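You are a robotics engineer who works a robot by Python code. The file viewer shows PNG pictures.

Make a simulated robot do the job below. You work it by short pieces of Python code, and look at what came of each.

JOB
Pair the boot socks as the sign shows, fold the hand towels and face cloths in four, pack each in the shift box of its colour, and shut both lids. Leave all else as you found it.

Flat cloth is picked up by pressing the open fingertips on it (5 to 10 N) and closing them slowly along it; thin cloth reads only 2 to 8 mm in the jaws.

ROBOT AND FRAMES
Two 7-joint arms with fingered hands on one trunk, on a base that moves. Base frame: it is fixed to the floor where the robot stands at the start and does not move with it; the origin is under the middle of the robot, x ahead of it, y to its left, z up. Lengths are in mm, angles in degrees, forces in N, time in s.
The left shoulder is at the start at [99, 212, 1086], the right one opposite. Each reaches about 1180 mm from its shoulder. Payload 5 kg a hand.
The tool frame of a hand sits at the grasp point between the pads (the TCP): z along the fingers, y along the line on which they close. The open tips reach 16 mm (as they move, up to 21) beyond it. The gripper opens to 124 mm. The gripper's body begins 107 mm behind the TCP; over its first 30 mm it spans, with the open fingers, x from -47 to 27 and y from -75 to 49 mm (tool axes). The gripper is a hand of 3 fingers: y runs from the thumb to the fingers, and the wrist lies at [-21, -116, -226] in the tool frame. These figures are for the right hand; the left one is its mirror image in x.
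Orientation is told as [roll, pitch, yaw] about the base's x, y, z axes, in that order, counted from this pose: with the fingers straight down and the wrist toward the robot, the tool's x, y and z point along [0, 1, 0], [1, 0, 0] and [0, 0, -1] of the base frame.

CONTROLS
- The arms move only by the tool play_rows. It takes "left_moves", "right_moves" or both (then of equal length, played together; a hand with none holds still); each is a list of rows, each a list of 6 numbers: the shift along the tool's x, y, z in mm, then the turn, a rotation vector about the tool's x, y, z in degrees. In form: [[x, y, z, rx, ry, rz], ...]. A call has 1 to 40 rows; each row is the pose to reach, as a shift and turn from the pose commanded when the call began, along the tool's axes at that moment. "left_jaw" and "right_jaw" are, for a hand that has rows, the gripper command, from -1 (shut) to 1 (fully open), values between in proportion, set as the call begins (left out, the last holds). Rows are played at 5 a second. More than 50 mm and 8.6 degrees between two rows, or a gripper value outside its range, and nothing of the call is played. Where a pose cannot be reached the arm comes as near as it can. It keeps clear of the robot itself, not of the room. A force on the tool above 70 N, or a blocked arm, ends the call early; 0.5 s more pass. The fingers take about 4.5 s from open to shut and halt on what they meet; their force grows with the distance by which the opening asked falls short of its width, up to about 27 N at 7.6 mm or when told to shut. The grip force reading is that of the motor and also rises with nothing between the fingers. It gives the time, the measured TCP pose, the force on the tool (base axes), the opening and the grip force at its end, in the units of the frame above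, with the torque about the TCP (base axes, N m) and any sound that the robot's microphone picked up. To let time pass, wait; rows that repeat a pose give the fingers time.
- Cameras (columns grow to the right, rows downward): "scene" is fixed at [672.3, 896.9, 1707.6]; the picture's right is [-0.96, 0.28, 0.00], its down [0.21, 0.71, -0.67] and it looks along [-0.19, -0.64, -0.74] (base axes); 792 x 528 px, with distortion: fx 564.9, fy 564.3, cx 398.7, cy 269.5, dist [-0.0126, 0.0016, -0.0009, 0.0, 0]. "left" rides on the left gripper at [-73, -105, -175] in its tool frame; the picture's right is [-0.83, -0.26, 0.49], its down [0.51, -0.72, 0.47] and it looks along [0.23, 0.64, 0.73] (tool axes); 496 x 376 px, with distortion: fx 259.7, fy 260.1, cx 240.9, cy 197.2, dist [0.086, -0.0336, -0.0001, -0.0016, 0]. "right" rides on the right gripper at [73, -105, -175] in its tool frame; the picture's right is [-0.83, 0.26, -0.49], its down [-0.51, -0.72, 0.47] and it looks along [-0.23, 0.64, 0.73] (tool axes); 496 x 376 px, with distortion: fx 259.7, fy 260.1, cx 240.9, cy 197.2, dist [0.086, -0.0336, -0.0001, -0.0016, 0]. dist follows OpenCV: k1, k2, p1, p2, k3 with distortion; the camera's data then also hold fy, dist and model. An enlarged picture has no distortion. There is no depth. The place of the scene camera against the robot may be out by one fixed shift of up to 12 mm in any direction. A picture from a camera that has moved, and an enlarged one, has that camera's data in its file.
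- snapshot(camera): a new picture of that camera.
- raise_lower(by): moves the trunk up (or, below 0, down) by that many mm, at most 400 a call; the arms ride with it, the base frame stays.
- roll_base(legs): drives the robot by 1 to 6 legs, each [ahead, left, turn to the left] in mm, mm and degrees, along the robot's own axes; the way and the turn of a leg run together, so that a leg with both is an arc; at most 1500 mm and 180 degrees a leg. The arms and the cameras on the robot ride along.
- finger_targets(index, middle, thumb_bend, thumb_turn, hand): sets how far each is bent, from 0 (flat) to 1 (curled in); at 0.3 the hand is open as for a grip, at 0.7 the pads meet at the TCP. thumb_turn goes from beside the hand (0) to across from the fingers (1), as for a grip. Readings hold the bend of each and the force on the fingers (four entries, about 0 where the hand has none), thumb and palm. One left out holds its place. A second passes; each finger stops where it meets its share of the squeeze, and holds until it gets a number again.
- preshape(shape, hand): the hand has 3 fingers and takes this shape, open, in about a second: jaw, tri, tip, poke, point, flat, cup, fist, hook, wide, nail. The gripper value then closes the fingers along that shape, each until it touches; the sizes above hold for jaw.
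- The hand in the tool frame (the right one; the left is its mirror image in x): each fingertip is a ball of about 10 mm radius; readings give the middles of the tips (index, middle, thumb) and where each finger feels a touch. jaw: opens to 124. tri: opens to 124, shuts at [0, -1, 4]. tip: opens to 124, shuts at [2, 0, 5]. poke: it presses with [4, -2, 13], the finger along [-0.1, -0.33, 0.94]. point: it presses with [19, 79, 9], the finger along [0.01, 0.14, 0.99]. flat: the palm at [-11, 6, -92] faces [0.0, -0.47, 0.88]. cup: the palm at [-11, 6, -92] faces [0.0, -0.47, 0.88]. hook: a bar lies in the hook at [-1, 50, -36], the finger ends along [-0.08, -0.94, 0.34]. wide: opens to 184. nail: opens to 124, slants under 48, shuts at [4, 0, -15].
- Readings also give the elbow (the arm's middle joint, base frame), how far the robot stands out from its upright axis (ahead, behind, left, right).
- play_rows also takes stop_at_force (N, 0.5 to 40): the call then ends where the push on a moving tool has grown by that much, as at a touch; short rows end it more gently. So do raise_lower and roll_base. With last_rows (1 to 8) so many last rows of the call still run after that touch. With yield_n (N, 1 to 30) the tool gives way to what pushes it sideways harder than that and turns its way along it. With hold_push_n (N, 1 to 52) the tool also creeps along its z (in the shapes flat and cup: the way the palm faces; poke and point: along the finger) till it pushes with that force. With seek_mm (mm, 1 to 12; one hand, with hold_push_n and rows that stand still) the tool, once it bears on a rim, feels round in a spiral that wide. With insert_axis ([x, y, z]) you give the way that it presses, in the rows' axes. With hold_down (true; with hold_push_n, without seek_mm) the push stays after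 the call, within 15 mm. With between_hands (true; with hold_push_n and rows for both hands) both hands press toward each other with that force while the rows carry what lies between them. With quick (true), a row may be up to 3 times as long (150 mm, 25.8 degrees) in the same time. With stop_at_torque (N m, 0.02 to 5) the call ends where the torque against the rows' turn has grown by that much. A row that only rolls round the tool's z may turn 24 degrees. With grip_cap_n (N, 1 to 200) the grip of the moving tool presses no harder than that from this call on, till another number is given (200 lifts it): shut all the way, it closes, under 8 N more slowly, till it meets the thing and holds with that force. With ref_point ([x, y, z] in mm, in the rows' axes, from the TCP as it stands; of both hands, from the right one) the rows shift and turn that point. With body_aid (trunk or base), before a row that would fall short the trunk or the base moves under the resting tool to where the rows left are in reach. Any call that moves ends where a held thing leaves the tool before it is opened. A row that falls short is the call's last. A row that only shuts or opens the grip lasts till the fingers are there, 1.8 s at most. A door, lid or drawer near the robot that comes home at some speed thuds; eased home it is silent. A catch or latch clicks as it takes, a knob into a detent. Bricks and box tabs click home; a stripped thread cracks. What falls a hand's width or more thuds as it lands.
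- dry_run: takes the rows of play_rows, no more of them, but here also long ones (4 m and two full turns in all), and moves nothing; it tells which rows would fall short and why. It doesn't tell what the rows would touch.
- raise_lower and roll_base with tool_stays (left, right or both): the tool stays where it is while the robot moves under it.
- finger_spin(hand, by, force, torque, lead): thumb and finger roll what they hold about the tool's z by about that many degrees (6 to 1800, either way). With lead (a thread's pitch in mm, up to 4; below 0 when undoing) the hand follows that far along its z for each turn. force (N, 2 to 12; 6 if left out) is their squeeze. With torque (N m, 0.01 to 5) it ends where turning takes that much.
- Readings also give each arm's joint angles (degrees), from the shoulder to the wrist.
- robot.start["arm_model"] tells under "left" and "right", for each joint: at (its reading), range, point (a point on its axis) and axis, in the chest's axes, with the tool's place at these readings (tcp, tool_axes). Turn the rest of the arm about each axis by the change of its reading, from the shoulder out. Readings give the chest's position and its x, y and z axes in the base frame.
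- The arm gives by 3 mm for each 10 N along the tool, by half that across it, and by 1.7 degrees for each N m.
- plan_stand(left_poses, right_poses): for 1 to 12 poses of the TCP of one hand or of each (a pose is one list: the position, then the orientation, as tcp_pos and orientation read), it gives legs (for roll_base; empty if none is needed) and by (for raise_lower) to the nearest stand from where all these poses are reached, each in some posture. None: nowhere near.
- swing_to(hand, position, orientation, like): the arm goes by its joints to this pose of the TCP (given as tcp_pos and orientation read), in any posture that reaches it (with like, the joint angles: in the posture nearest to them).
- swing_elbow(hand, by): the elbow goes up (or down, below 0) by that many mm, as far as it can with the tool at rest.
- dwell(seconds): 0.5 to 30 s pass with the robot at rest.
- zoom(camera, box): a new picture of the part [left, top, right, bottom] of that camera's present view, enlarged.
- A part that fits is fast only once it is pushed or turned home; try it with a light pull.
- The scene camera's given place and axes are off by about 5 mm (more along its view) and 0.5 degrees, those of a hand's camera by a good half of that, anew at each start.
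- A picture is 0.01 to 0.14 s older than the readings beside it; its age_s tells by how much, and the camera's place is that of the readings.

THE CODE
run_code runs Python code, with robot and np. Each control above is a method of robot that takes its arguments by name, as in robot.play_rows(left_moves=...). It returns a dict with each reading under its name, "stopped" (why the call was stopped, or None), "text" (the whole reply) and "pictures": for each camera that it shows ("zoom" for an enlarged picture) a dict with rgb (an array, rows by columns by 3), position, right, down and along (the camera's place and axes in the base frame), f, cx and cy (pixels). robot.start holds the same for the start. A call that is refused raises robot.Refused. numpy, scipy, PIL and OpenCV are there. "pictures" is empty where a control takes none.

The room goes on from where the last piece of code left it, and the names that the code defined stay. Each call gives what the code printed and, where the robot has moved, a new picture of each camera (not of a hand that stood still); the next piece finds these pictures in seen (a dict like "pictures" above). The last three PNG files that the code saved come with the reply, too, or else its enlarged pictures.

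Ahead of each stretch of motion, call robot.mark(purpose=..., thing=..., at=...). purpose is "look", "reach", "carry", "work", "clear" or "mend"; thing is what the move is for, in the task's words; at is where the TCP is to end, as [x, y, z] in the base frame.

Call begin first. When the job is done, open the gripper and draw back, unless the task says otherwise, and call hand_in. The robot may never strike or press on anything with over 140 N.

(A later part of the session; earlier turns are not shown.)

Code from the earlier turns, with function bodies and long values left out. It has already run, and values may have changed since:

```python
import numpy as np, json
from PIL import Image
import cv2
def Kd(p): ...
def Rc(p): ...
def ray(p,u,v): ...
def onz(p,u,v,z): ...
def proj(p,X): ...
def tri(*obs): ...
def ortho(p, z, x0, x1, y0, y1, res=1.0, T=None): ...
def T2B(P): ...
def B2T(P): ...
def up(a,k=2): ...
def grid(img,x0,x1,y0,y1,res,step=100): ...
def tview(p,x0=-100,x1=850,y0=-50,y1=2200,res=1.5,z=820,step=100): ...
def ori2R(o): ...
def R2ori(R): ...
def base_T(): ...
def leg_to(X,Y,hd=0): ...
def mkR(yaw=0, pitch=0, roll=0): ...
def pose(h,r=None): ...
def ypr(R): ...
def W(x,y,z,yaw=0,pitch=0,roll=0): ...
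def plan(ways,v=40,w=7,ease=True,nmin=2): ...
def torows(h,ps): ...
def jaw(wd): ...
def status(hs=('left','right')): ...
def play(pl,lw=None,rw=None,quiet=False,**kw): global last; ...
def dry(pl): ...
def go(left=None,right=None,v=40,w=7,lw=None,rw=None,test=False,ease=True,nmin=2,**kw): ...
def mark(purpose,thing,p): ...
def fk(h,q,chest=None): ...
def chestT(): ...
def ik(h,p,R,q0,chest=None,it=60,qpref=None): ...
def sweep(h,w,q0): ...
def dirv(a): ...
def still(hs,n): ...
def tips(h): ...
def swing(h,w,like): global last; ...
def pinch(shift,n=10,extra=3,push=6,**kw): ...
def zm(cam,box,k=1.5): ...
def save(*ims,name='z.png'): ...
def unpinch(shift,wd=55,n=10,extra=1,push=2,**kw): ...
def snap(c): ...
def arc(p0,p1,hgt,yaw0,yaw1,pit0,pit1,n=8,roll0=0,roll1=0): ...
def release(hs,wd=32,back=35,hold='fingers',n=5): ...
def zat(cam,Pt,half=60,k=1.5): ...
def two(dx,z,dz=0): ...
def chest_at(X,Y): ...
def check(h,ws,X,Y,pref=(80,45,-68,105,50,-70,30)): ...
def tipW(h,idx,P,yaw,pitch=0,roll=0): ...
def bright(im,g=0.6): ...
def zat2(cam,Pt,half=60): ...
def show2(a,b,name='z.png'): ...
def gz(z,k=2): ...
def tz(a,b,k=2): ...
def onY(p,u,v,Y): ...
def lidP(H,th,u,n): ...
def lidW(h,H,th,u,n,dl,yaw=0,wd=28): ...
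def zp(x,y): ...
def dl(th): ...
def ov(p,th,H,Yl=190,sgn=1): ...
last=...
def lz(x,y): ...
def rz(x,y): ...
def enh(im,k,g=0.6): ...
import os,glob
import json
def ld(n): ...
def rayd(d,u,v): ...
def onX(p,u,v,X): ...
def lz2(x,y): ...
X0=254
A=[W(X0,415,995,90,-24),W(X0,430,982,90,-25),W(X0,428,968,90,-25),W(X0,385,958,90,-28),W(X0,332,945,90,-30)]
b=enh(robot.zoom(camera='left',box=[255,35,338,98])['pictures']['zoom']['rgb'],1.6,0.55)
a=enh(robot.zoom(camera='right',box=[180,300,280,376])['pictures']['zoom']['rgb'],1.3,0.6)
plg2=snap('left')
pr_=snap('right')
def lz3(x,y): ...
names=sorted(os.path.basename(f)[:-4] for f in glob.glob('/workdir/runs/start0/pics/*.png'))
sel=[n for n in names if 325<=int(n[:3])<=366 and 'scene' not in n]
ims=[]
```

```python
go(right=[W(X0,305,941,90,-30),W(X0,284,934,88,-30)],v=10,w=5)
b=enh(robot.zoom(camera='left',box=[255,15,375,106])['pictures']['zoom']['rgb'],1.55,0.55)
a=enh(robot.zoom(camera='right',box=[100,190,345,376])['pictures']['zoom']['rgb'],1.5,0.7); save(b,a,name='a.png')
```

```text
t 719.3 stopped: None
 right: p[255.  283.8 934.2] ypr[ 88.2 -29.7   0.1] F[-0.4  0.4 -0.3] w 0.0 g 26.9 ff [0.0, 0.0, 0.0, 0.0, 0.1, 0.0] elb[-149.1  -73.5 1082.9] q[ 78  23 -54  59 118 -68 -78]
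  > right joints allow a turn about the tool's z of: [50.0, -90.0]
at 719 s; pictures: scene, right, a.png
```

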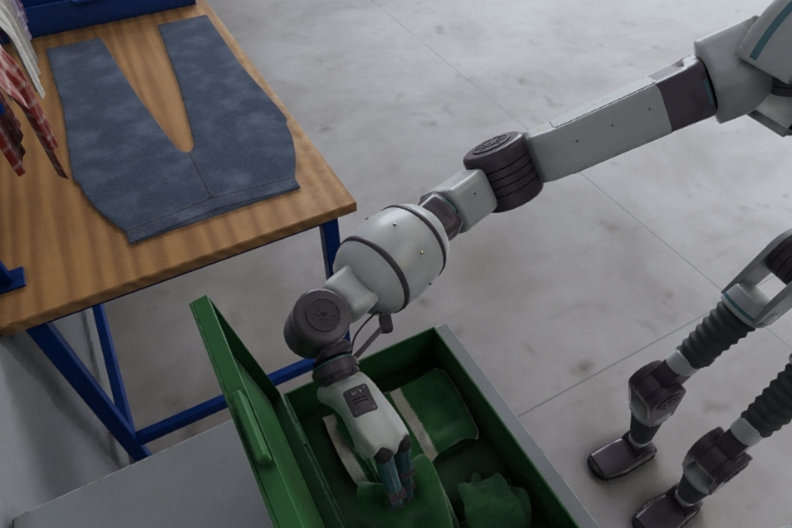

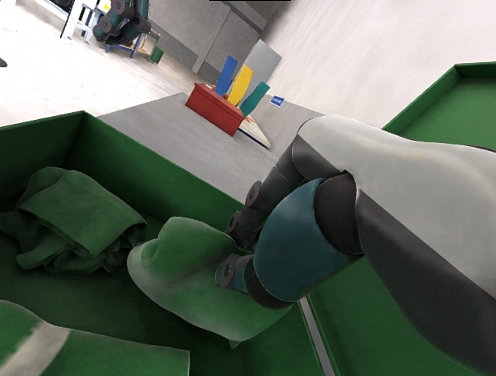

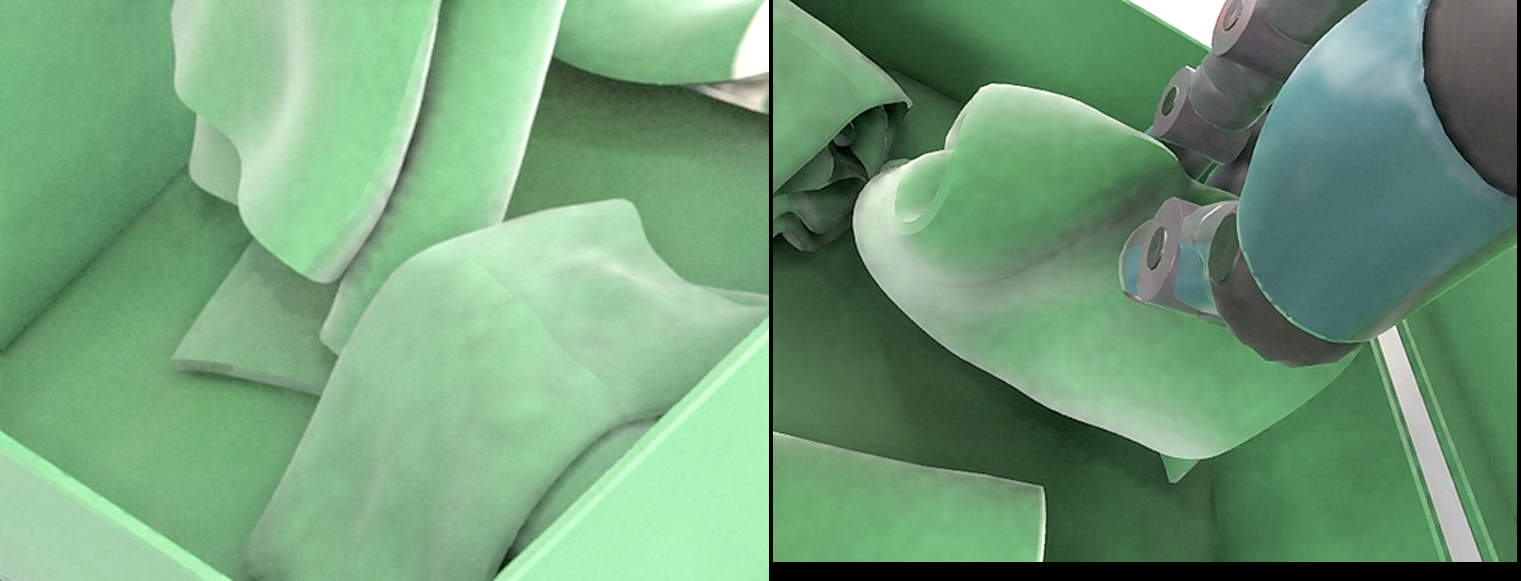

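```python
plg2=snap('left'); pr_=snap('right')
def lz4(x,y): return (255+x/769*120, 15+y/581*91)
for nm,(x,y),zs in [('L4 corner',(172,364),(828,)),('L4 edge',(320,390),(828,)),('L4 side',(252,240),(828,)),('L3 frontend',(322,340),(832,845)),('mid corner',(192,182),(828,840,855,870)),('top corner',(178,95),(850,870,890)),('top front',(322,281),(850,865,880))]:
    print(nm,[(B2T(onz(plg2,*lz4(x,y),z))+[-7,18,0]).round(0) for z in zs])
print('right poke',[B2T(onz(pr_,100+(1172-773)/744*245,190+482/564*186,z)).round(0) for z in (828,840,855,870)])
save(enh(robot.zoom(camera='scene',box=[340,448,460,528])['pictures']['zoom']['rgb'],1.2,0.6),name='a.png')
```

```text
L4 corner [array([261., 373., 828.])]
L4 edge [array([209., 360., 828.])]
L4 side [array([274., 330., 828.])]
L3 frontend [array([218., 350., 832.]), array([204., 358., 845.])]
mid corner [array([314., 321., 828.]), array([298., 330., 840.]), array([277., 340., 855.]), array([257., 350., 870.])]
top corner [array([318., 314., 850.]), array([289., 329., 870.]), array([260., 344., 890.])]
top front [array([215., 347., 850.]), array([198., 357., 865.]), array([181., 366., 880.])]
right poke [array([313., 291., 828.]), array([305., 280., 840.]), array([295., 267., 855.]), array([286., 254., 870.])]
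at 719 s; pictures: a.png
```

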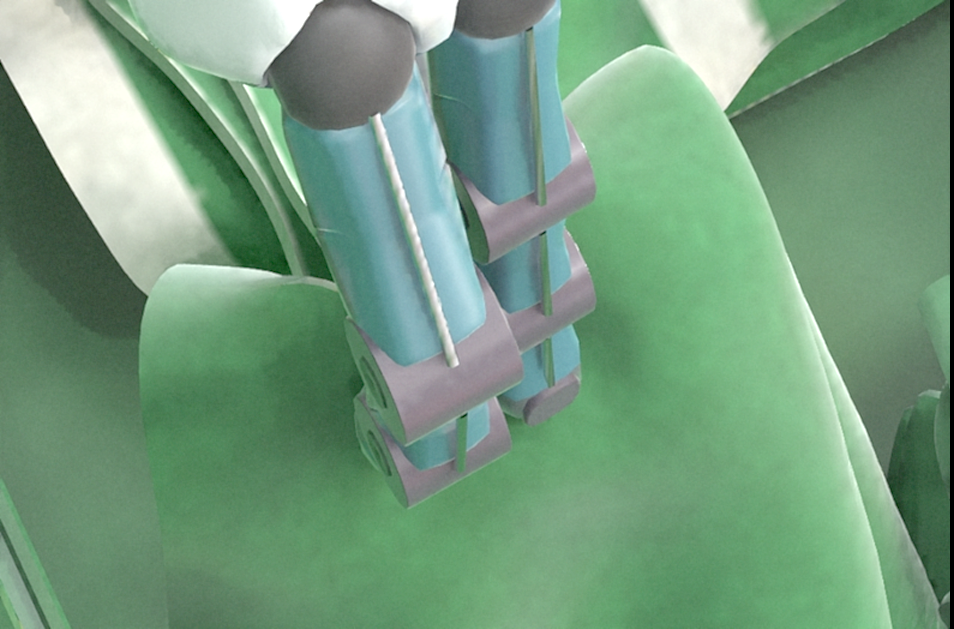

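```python
sel=[n for n in names if 262<=int(n[:3])<=312 and 'scene' not in n]; print(sel)
ims=[]
for n in sel:
    im=cv2.resize(enh(ld(n),1,0.7),(260,197)); cv2.putText(im,n,(4,16),0,0.5,(0,0,0),2); ims.append(im)
while len(ims)%6: ims.append(np.zeros_like(ims[0]))
Image.fromarray(np.vstack([np.hstack(ims[i:i+6]) for i in range(0,len(ims),6)])).save('a.png')
```

```text
['262_zoom', '263_left', '263_right', '266_left', '267_right', '268_zoom', '269_right', '270_zoom', '271_left', '271_right', '273_left', '274_right', '275_zoom', '276_right', '277_zoom', '278_left', '278_right', '281_zoom', '282_right', '283_zoom', '284_left', '284_right', '286_zoom', '288_zoom', '289_right', '290_zoom', '291_left', '291_right', '292_zoom', '293_right', '294_zoom', '299_left', '300_left', '300_right', '302_zoom', '303_right', '304_zoom', '305_left', '305_right', '306_left', '308_zoom', '309_left', '309_right']
at 719 s; pictures: a.png
```

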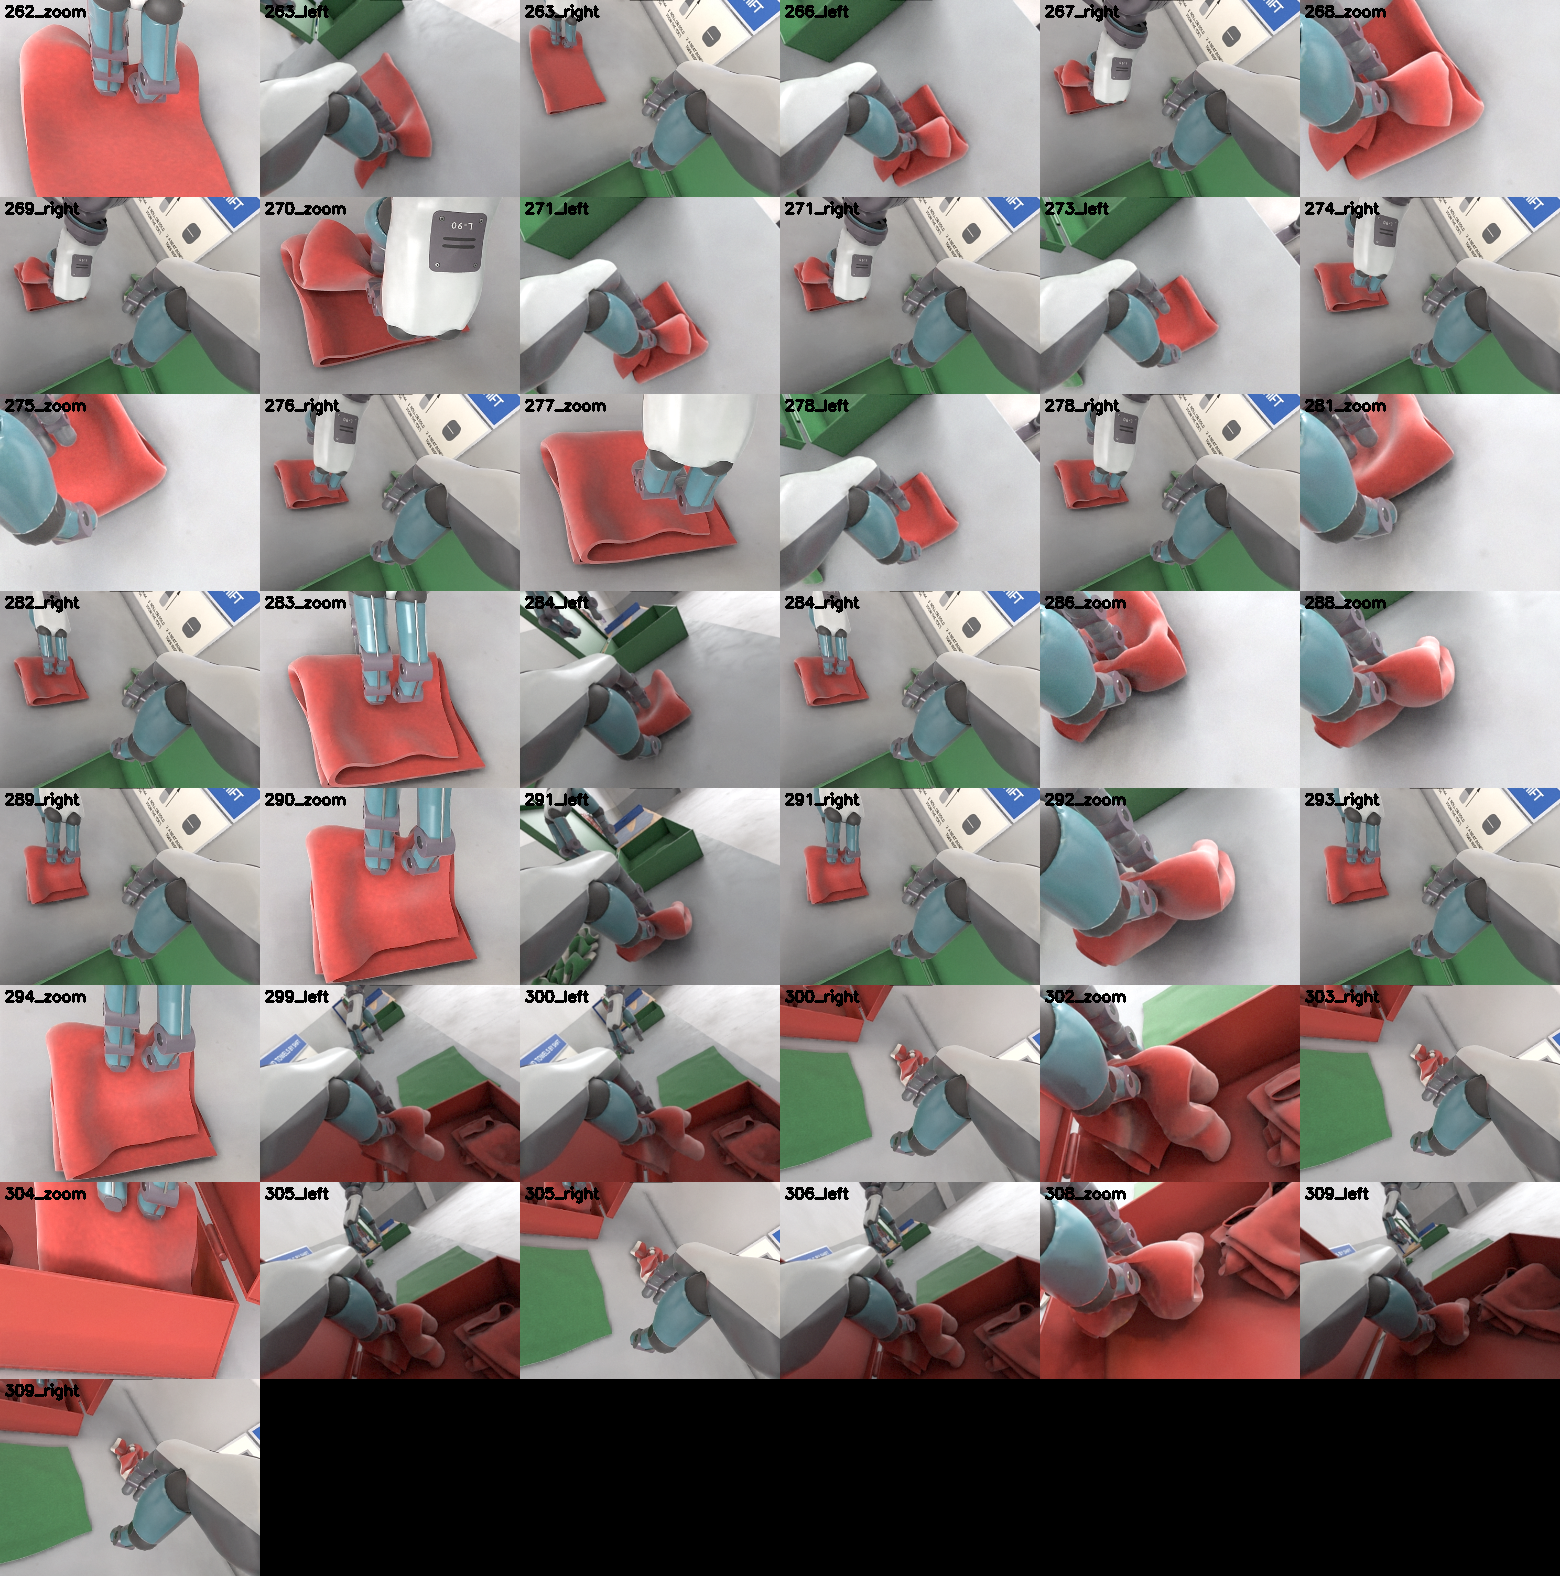

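```python
save(enh(ld('302_zoom'),1.5,0.6),enh(ld('308_zoom'),1.5,0.6),name='a.png')
sel=[n for n in names if 310<=int(n[:3])<=318 and 'scene' not in n]; print(sel)
ims=[enh(cv2.resize(ld(n),(496,376)),1.0,0.6) for n in sel[:6]]
while len(ims)%3: ims.append(np.zeros_like(ims[0]))
Image.fromarray(np.vstack([np.hstack(ims[i:i+3]) for i in range(0,len(ims),3)])).save('b.png')
```

```text
['313_left', '314_left', '315_zoom', '316_left', '316_right']
at 719 s; pictures: a.png, b.png
```

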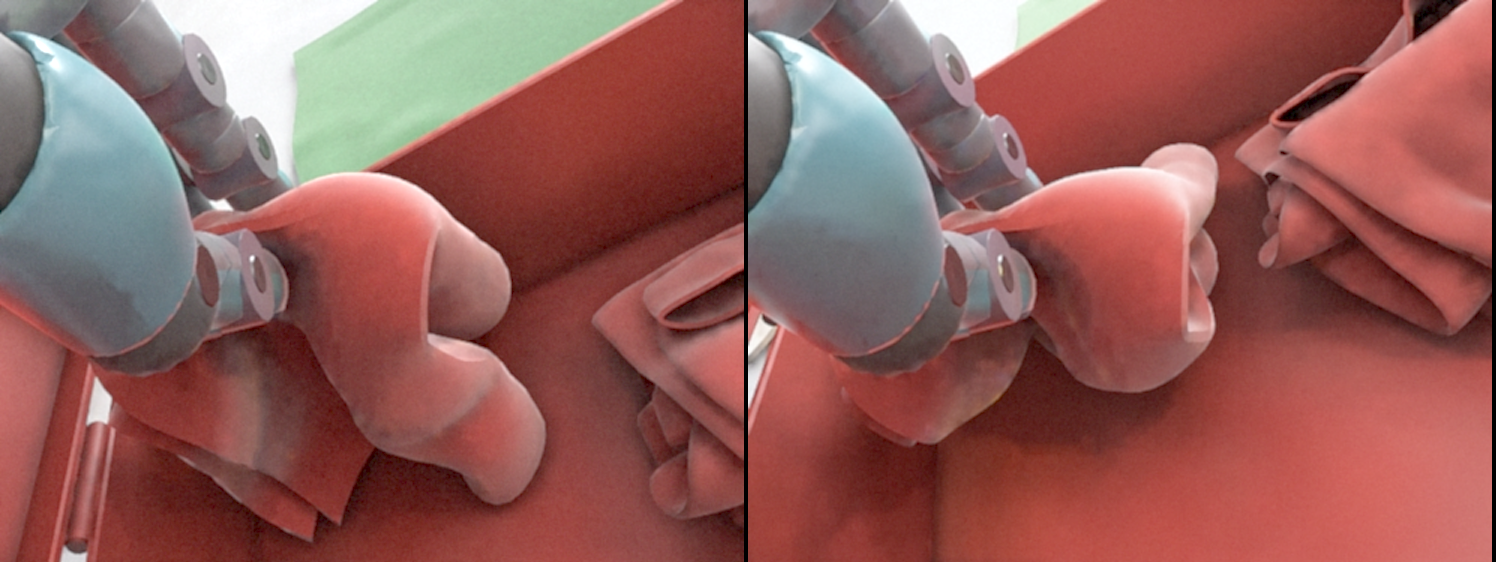

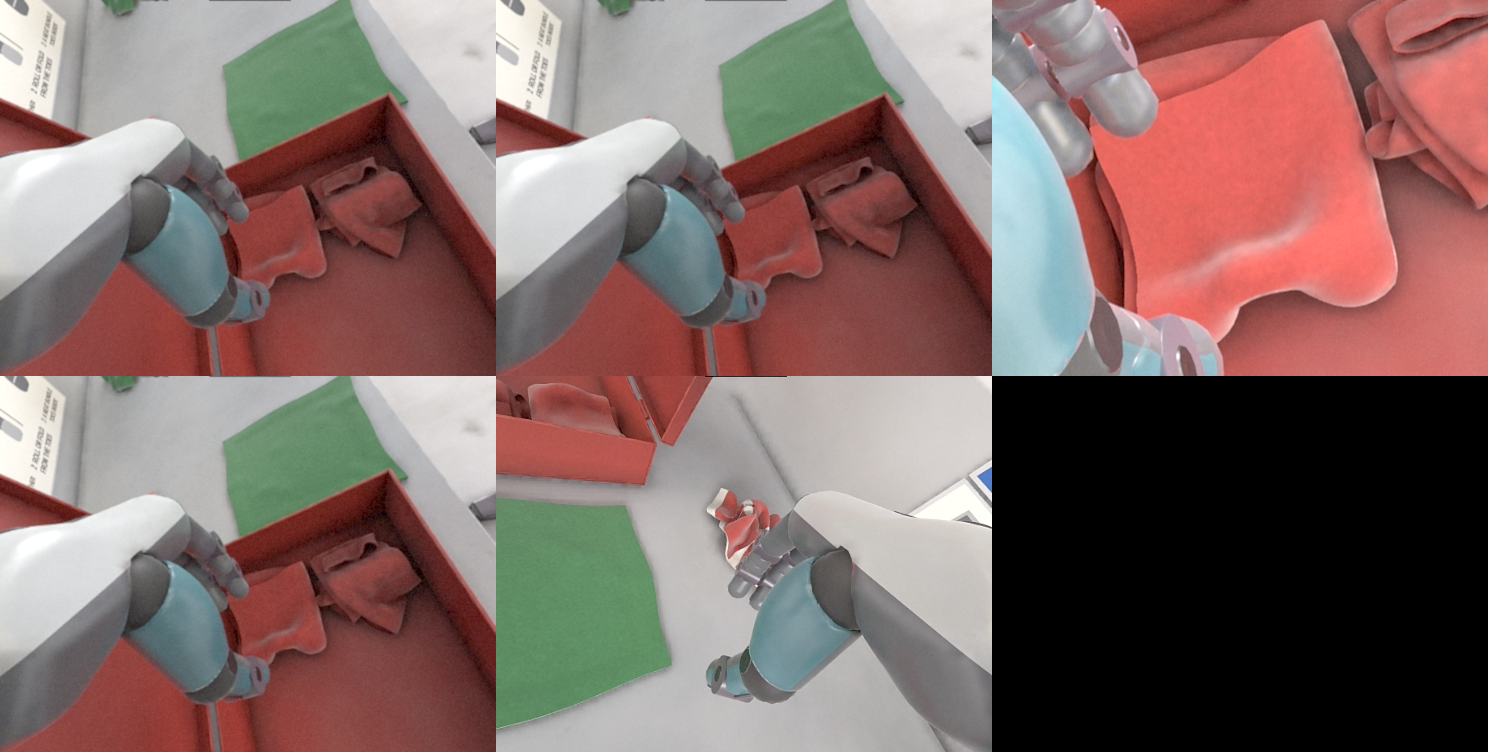

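```python
def J(n): return json.load(open('/workdir/runs/start0/pics/'+n+'.json'))
def tcp_of(n,h):
    d=J(n); Rc_=np.array([d['right'],d['down'],d['along']]).T
    s=-1 if h=='left' else 1
    Rt=np.array([[-0.83,0.26*s,-0.49*s],[-0.51*s,-0.72,0.47],[-0.23*s,0.64,0.73]]).T
    R=Rc_@np.linalg.inv(Rt); return B2T(np.array(d['position'])-R@np.array([73*s,-105,-175]))
for n in ('299_left','306_left','309_left','313_left'): print(n,tcp_of(n,'left').round(0))
d=J('302_zoom'); print(B2T(d['position']))
for nm,(u,v) in dict(c4=(340,525),c3=(313,542),loop=(505,504),toploop=(480,335)).items():
    o,r=rayd(d,u/1.5,v/1.5); print(nm,[B2T(o+r*(z-o[2])/r[2]).round(0) for z in (826,845,865)])
d=J('308_zoom')
for nm,(u,v) in dict(foldfront=(1140-748,391),foldback=(930-748,443),endfront=(1200-748,146)).items():
    o,r=rayd(d,u/1.5,v/1.5); print(nm,[B2T(o+r*(z-o[2])/r[2]).round(0) for z in (830,845)])
save(enh(ld('299_left')[200:376,180:412],3.2,0.6),enh(ld('304_zoom'),1.5,0.6),name='a.png')
```

```text
299_left [ 273. 1568. 1041.]
306_left [ 276. 1539.  951.]
309_left [ 276. 1594.  909.]
313_left [ 263. 1641. 1011.]
[ 202.1 1710.  1061.9]
c4 [array([ 315., 1548.,  826.]), array([ 306., 1561.,  845.]), array([ 297., 1574.,  865.])]
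c3 [array([ 327., 1550.,  826.]), array([ 317., 1562.,  845.]), array([ 306., 1576.,  865.])]
loop [array([ 256., 1562.,  826.]), array([ 252., 1574.,  845.]), array([ 247., 1587.,  865.])]
toploop [array([ 243., 1498.,  826.]), array([ 240., 1516.,  845.]), array([ 237., 1533.,  865.])]
foldfront [array([ 268., 1598.,  830.]), array([ 262., 1612.,  845.])]
foldback [array([ 352., 1579.,  830.]), array([ 340., 1595.,  845.])]
endfront [array([ 215., 1492.,  830.]), array([ 214., 1515.,  845.])]
at 719 s; pictures: a.png
```

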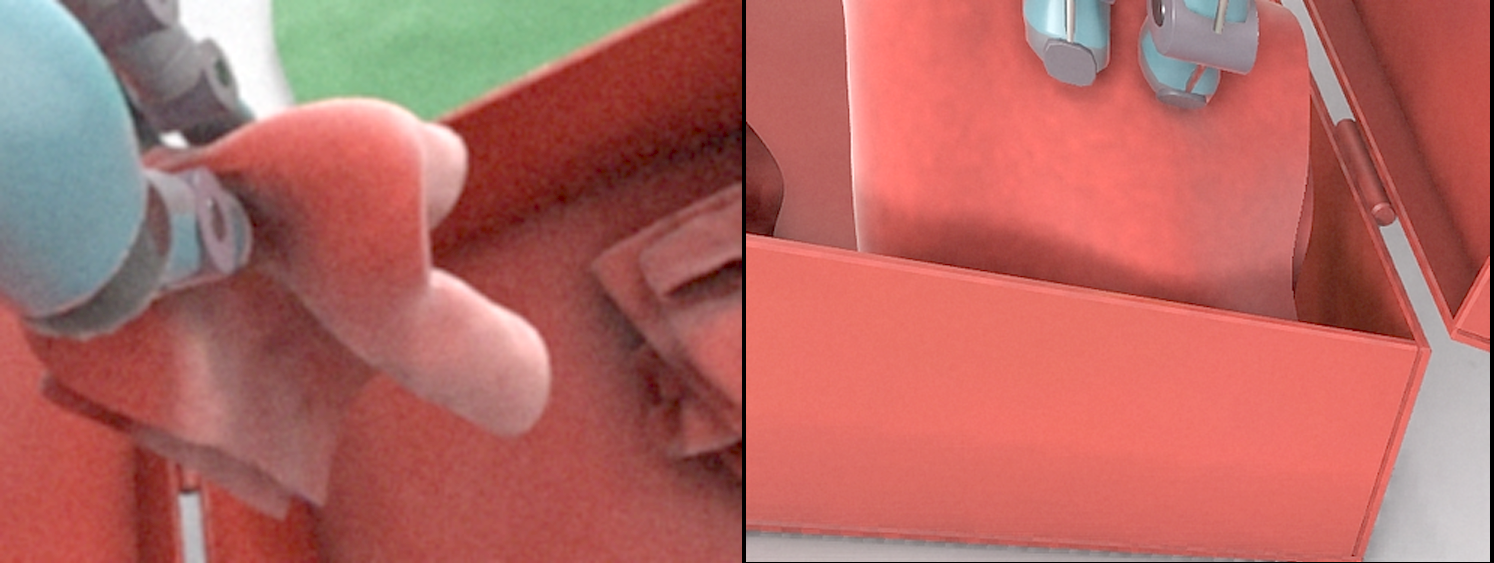

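```python
R1=[W(250,330,1010,90,-24),W(225,420,1090,90,-18),W(150,680,1085,90,-15),W(120,815,1010,90,-20)]
L1=[W(-30,700,990,-20,6),W(-20,830,995,-27,4),W(-10,960,1000,-33,2),W(-5,1020,1000,-36,0)]
R2=[W(120,812,975,90,-24),W(120,775,955,90,-25),W(120,725,925,90,-25),W(120,660,905,90,-22),W(120,605,897,90,-18)]
r=go(left=L1+[L1[-1]]*5,right=R1+R2,v=35,w=7,test=True); print(r['text'][:400])
```

```text
dry 29 rows: every row is in reach
left fingertips at the last pose, as now bent (base frame): [[208.0, 1266.0, 995.0], [218.0, 1287.0, 995.0], [142.0, 1303.0, 996.0]]
right fingertips at the last pose, as now bent (base frame): [[378.0, 915.0, 894.0], [401.0, 920.0, 894.0], [391.0, 891.0, 887.0]]
every row is in reach
left fingertips at the last pose, as now bent (base frame): [[208.0, 1266.0, 995.0], [218.0, 1287.0, 995.0], [142.0, 1303.0, 996.0]]
right fingertips at the last pose, as now bent (base frame): [[378.0, 915.0, 894.0], [401.0, 920.0, 894.0], [391.0, 891.0, 887.0]]
at 719 s; pictures: scene
```

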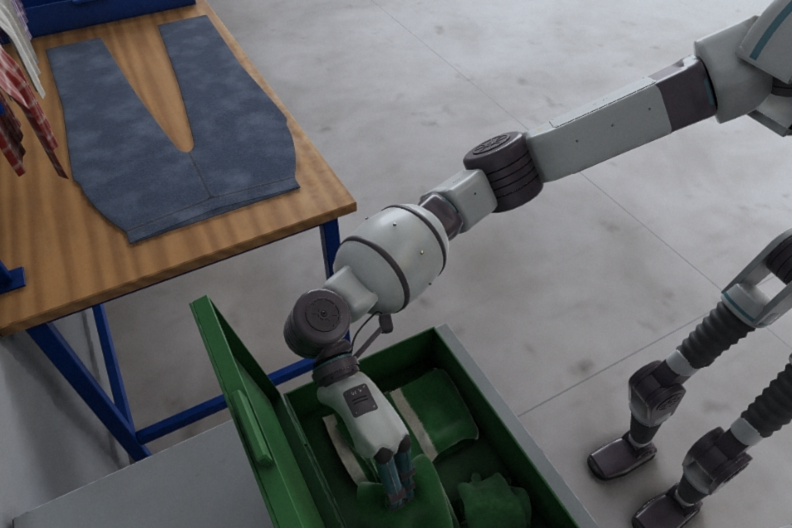

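```python
mark('mend','green face cloth',[120,605,897])
go(left=L1,right=R1,v=32,w=7,quiet=True); print(last['stopped'])
if not last['stopped']:
    a=enh(zat('left',[120,815,930],90,1.4),1,0.7)
    go(right=R2,v=18,w=5)
    b=enh(zat('left',[120,660,840],70,1.4),1,0.7); save(a,b,name='a.png')
```

```text
None
t 728.8 stopped: None
 right: p[119.3 605.7 896.4] ypr[ 90.  -18.4   0.1] F[-0.5  0.3 -0.2] w 0.0 g 27.1 ff [0.1, 0.0, 0.0, 0.1, 0.0, 0.1] elb[ -89.1   51.3 1136. ] q[ 89   8 -87  73 108 -38 -48]
  > right joints allow a turn about the tool's z of: [10.0, -130.0]
at 729 s; pictures: scene, right, left, a.png
```

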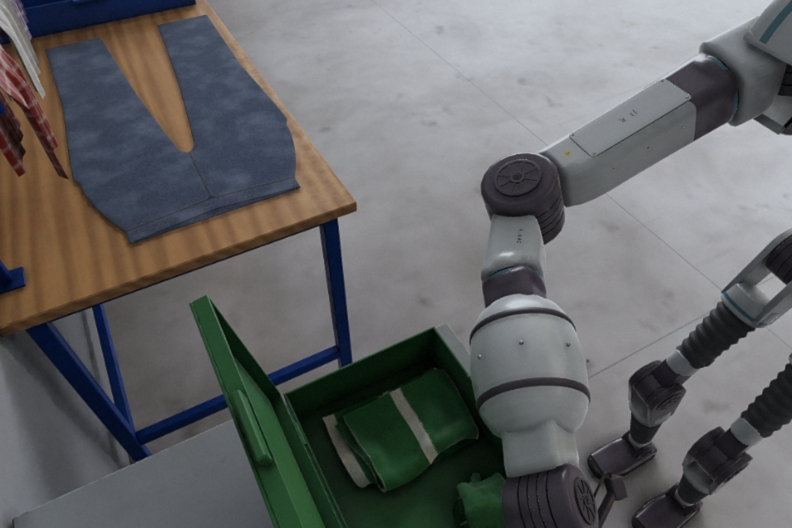

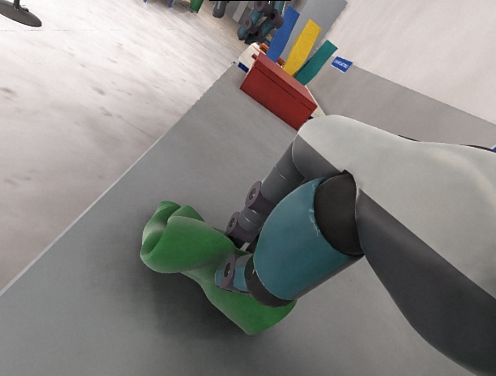

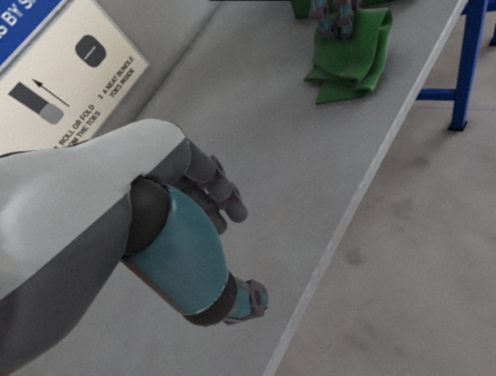

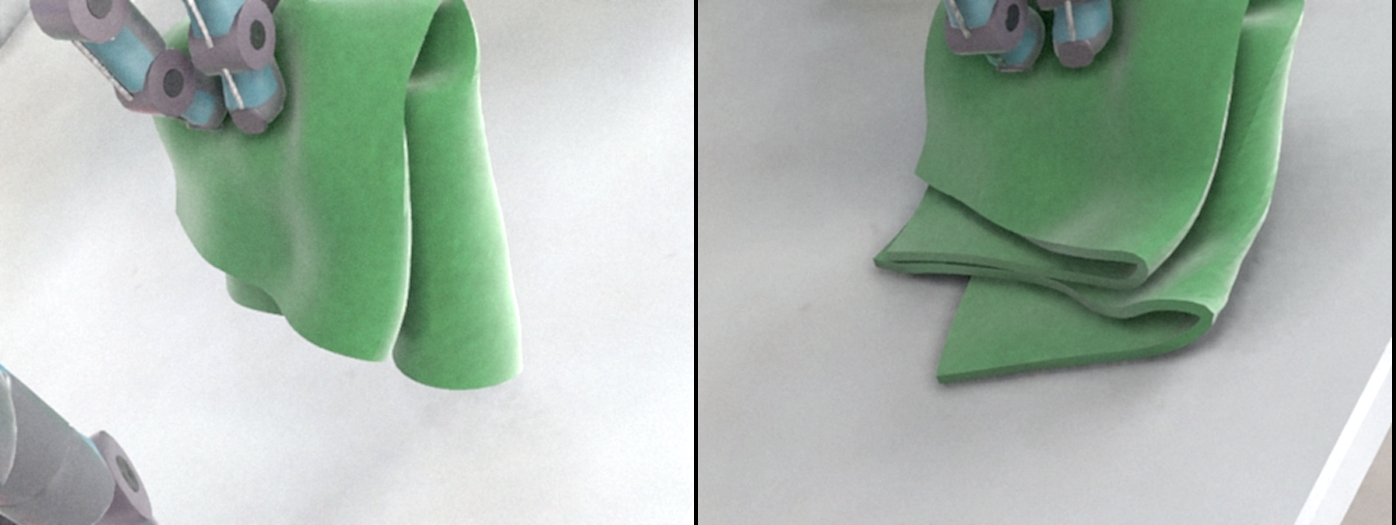

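```python
plg2=snap('left')
save(enh(tview(plg2,20,240,540,800,0.3,z=824,step=20),1,0.7),name='a.png')
u0,v0=proj(plg2,T2B([120,660,840]))[0]; hh=70*376/496; u0=np.clip(u0,70,426); v0=np.clip(v0,hh,376-hh)
def lz5(x,y): return (u0-70+(x-698)/694*140, v0-hh+y/526*2*hh)
for nm,(x,y),zs in [('L4',(938,379),(822,)),('L2L3',(875,263),(825,832)),('L1',(916,174),(840,850,860)),('lowloop',(1212,320),(830,838)),('toploop',(1146,268),(840,850))]:
    print(nm,[B2T(onz(plg2,*lz5(x,y),z)).round(0) for z in zs])
```

```text
L4 [array([148., 698., 822.])]
L2L3 [array([208., 642., 825.]), array([201., 650., 832.])]
L1 [array([200., 611., 840.]), array([190., 623., 850.]), array([180., 635., 860.])]
lowloop [array([ 56., 676., 830.]), array([ 51., 684., 838.])]
toploop [array([ 82., 663., 840.]), array([ 75., 674., 850.])]
at 729 s; pictures: a.png
```

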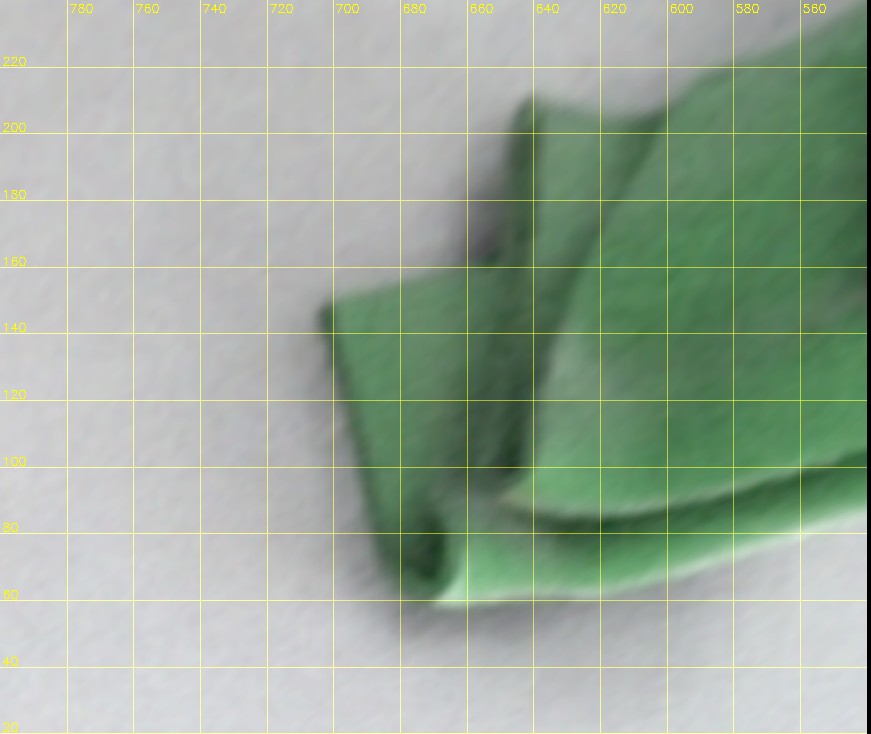

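```python
def thW(P,yaw,pitch,wd=0):
    R=mkR(yaw,pitch,0); return (np.array(P,float)-R@np.array([0,-(wd/2+11),4.0]),R)
Lh=[W(70,860,950,-55,-15),thW([140,722,872],-70,-30)]
r=go(left=Lh+[thW([138,690,834],-70,-30),thW([195,668,834],-70,-30)],v=36,w=8,test=True); print(r['text'][:200])
if 'every row' in r['text']:
    mark('mend','green face cloth',thW([138,690,834],-70,-30)[0])
    go(left=Lh,v=34,w=7,lw=0)
    pl_=snap('left')
    save(enh(tview(pl_,20,260,560,780,0.33,z=824,step=20),1,0.7),enh(zat('left',[140,670,835],130,1.5),1,0.7),name='a.png')
    print(tips('left'))
```

```text
dry 15 rows: every row is in reach
left fingertips at the last pose, as now bent (base frame): [[464.0, 949.0, 855.0], [485.0, 961.0, 856.0], [436.0, 1008.0, 819.0]]
every row is in reach
left fingertips at the last pose, as now bent (base frame): [[464.0, 949.0, 855.0], [485.0, 961.0, 856.0], [436.0, 1008.0, 819.0]]
t 731.7 stopped: None
 left: p[141.8 715.7 879.1] ypr[-69.9 -29.9  -0.1] F[ 0.7 -0.2 -0.8] w 0.0 g 27.6 ff [0.0, 0.0, 0.0, 0.0, 0.0, 0.0] elb[-327.3  946.7 1165. ] q[ 66  66 -63  74 152 -58 -98]
  > left joints allow a turn about the tool's z of: [110.0, -50.0]
[[136.4 704.6 878.8]
 [157.2 716.6 877.9]
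 [141.8 717.8 874.7]]
at 732 s; pictures: scene, left, a.png
```

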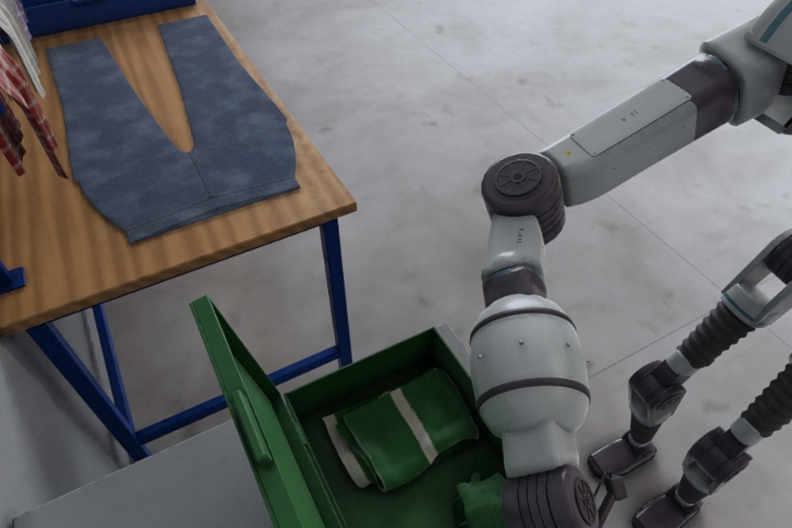

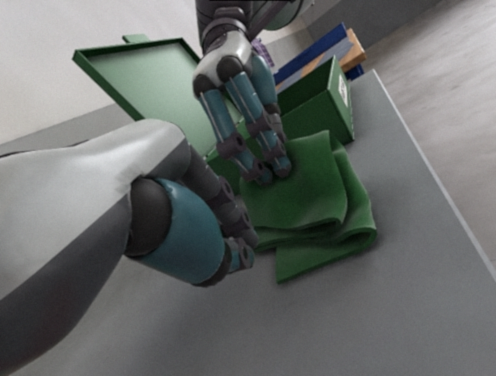

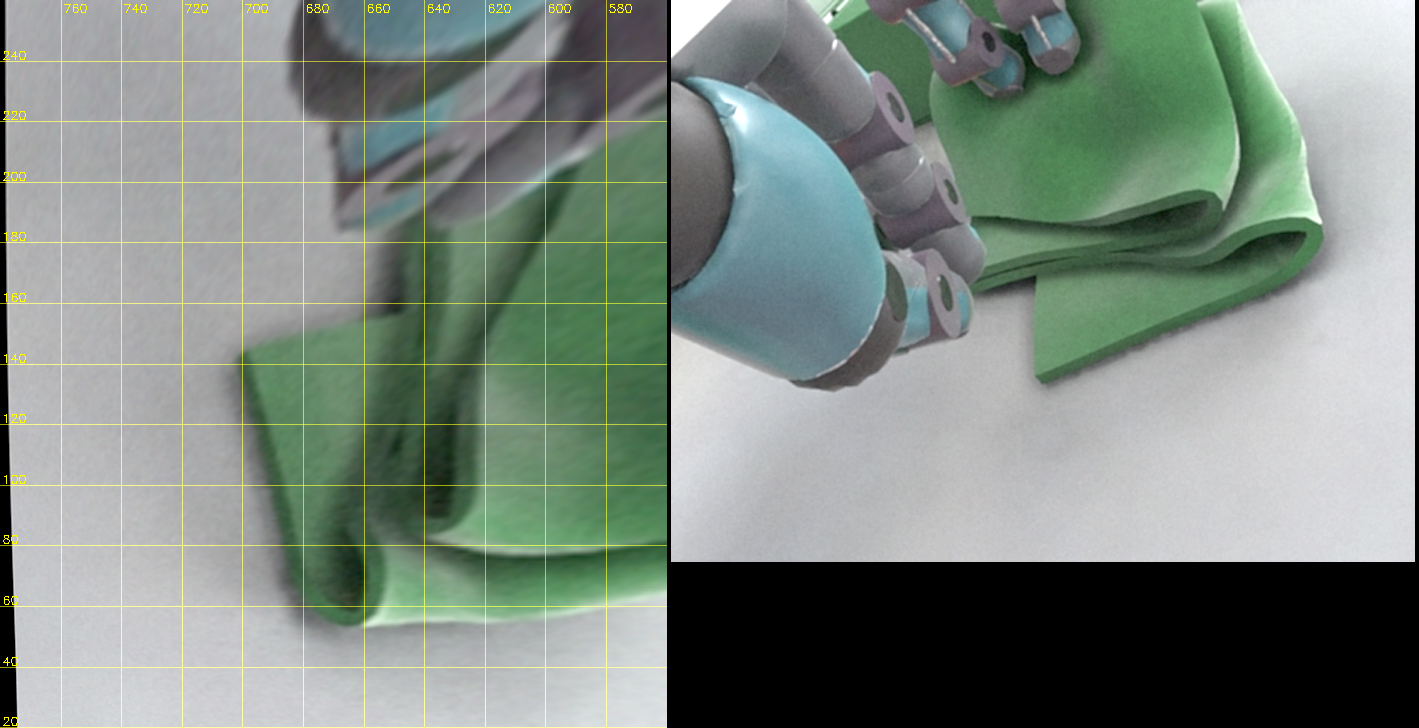

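```python
w0=tipW('left',2,[133,694,850],-70,-30); w1=tipW('left',2,[133,693,836],-70,-30)
go(left=[w0,w1],v=12,w=5,quiet=True)
play(still(['left'],4),hold_push_n=3); print(tips('left'))
p,R=pose('left'); d=np.array([58,-19,0.]); n=9
play({'left':[(p+d*(1-np.cos(np.pi*(i+1)/n))/2,R) for i in range(n)]},hold_push_n=3); print(tips('left'))
pl_=snap('left')
save(enh(tview(pl_,20,260,560,780,0.33,z=824,step=20),1,0.7),enh(zat('left',[140,660,835],130,1.5),1,0.7),name='a.png')
```

```text
t 737.6 stopped: None
 left: p[134.6 688.4 836. ] ypr[-69.9 -29.9   0. ] F[ 0.4 -0.3 -0.8] w 0.0 g 27.0 ff [0.0, 0.0, 0.0, 0.0, 0.0, 0.1] elb[-334.6  933.1 1121.9] q[ 57  63 -54  75 146 -56 -97]
  > left_mean force: [0.47, -0.12, -0.67]
  > right_mean force: [-0.39, 0.38, -0.02]
  > left joints allow a turn about the tool's z of: [110.0, -50.0]
[[127.7 680.1 833.4]
 [150.4 689.9 833.2]
 [138.4 683.9 842.5]]
t 740.0 stopped: None
 left: p[192.6 667.7 833.1] ypr[-69.9 -29.9   0. ] F[-0.3 -0.2  1.6] w 0.0 g 27.0 ff [0.0, 0.0, 0.1, 0.0, 0.0, 0.0] elb[-283.7  895.2 1099.1] q[ 62  55 -54  65 141 -59 -94]
  > left joints allow a turn about the tool's z of: [100.0, -50.0]
[[187.2 661.1 831.1]
 [208.4 669.2 830.3]
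 [197.1 661.5 838.8]]
at 741 s; pictures: scene, left, a.png
```

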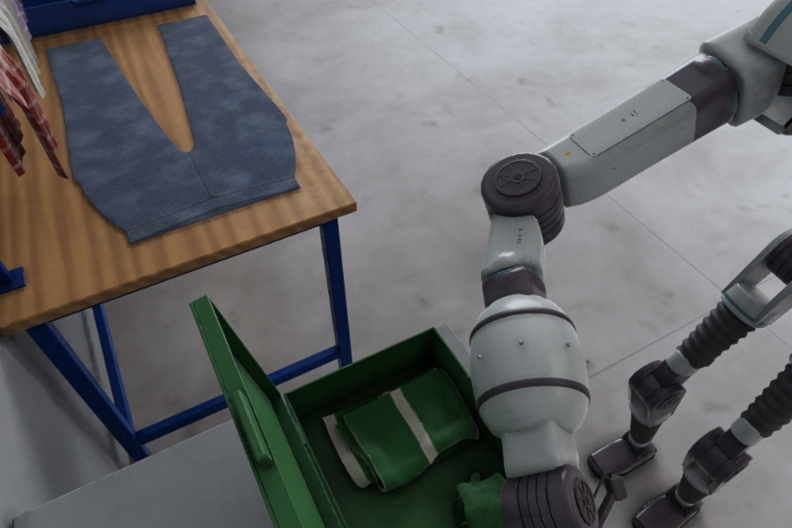

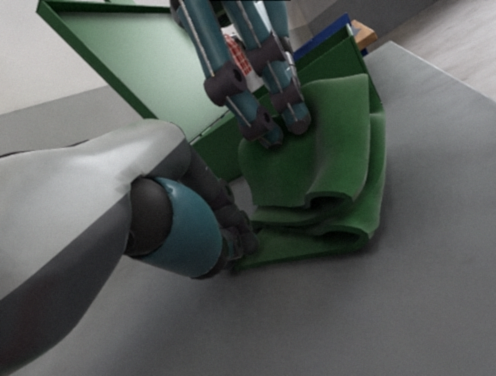

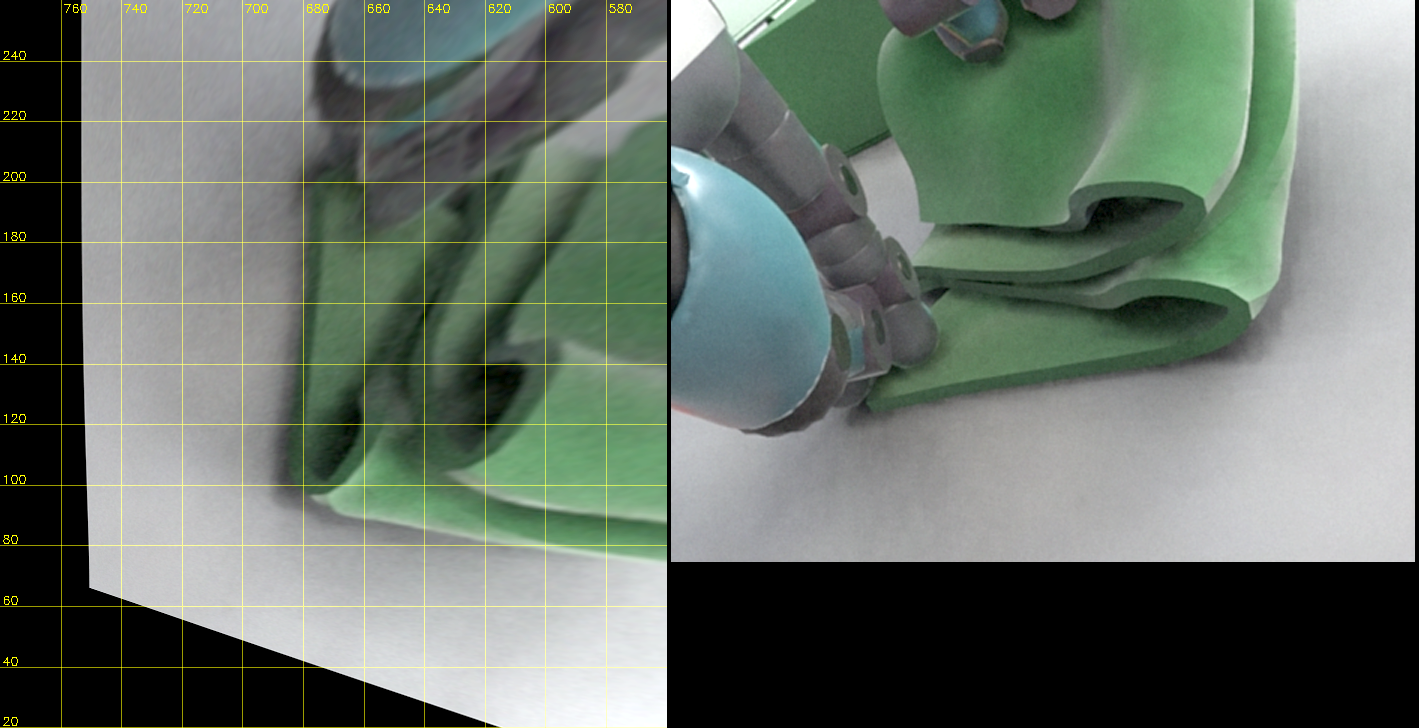

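```python
go(right=[W(124,605,880,88,-20),W(128,604,858,85,-22)],v=8,w=4,stop_at_force=6)
pl_=snap('left')
save(enh(tview(pl_,20,260,540,760,0.33,z=828,step=20),1,0.7),enh(zat('left',[140,650,835],130,1.5),1,0.7),name='a.png')
```

```text
t 745.0 stopped: None
 right: p[128.2 603.4 859.7] ypr[ 85.3 -21.9  -0.6] F[0.5 0.2 3.8] w 0.0 g 26.7 ff [0.0, 0.0, 0.0, 0.1, 0.0, 0.0] elb[-104.9   44.5 1101. ] q[ 85  10 -86  73 106 -32 -49]
  > right joints allow a turn about the tool's z of: [10.0, -130.0]
at 746 s; pictures: scene, right, a.png
```

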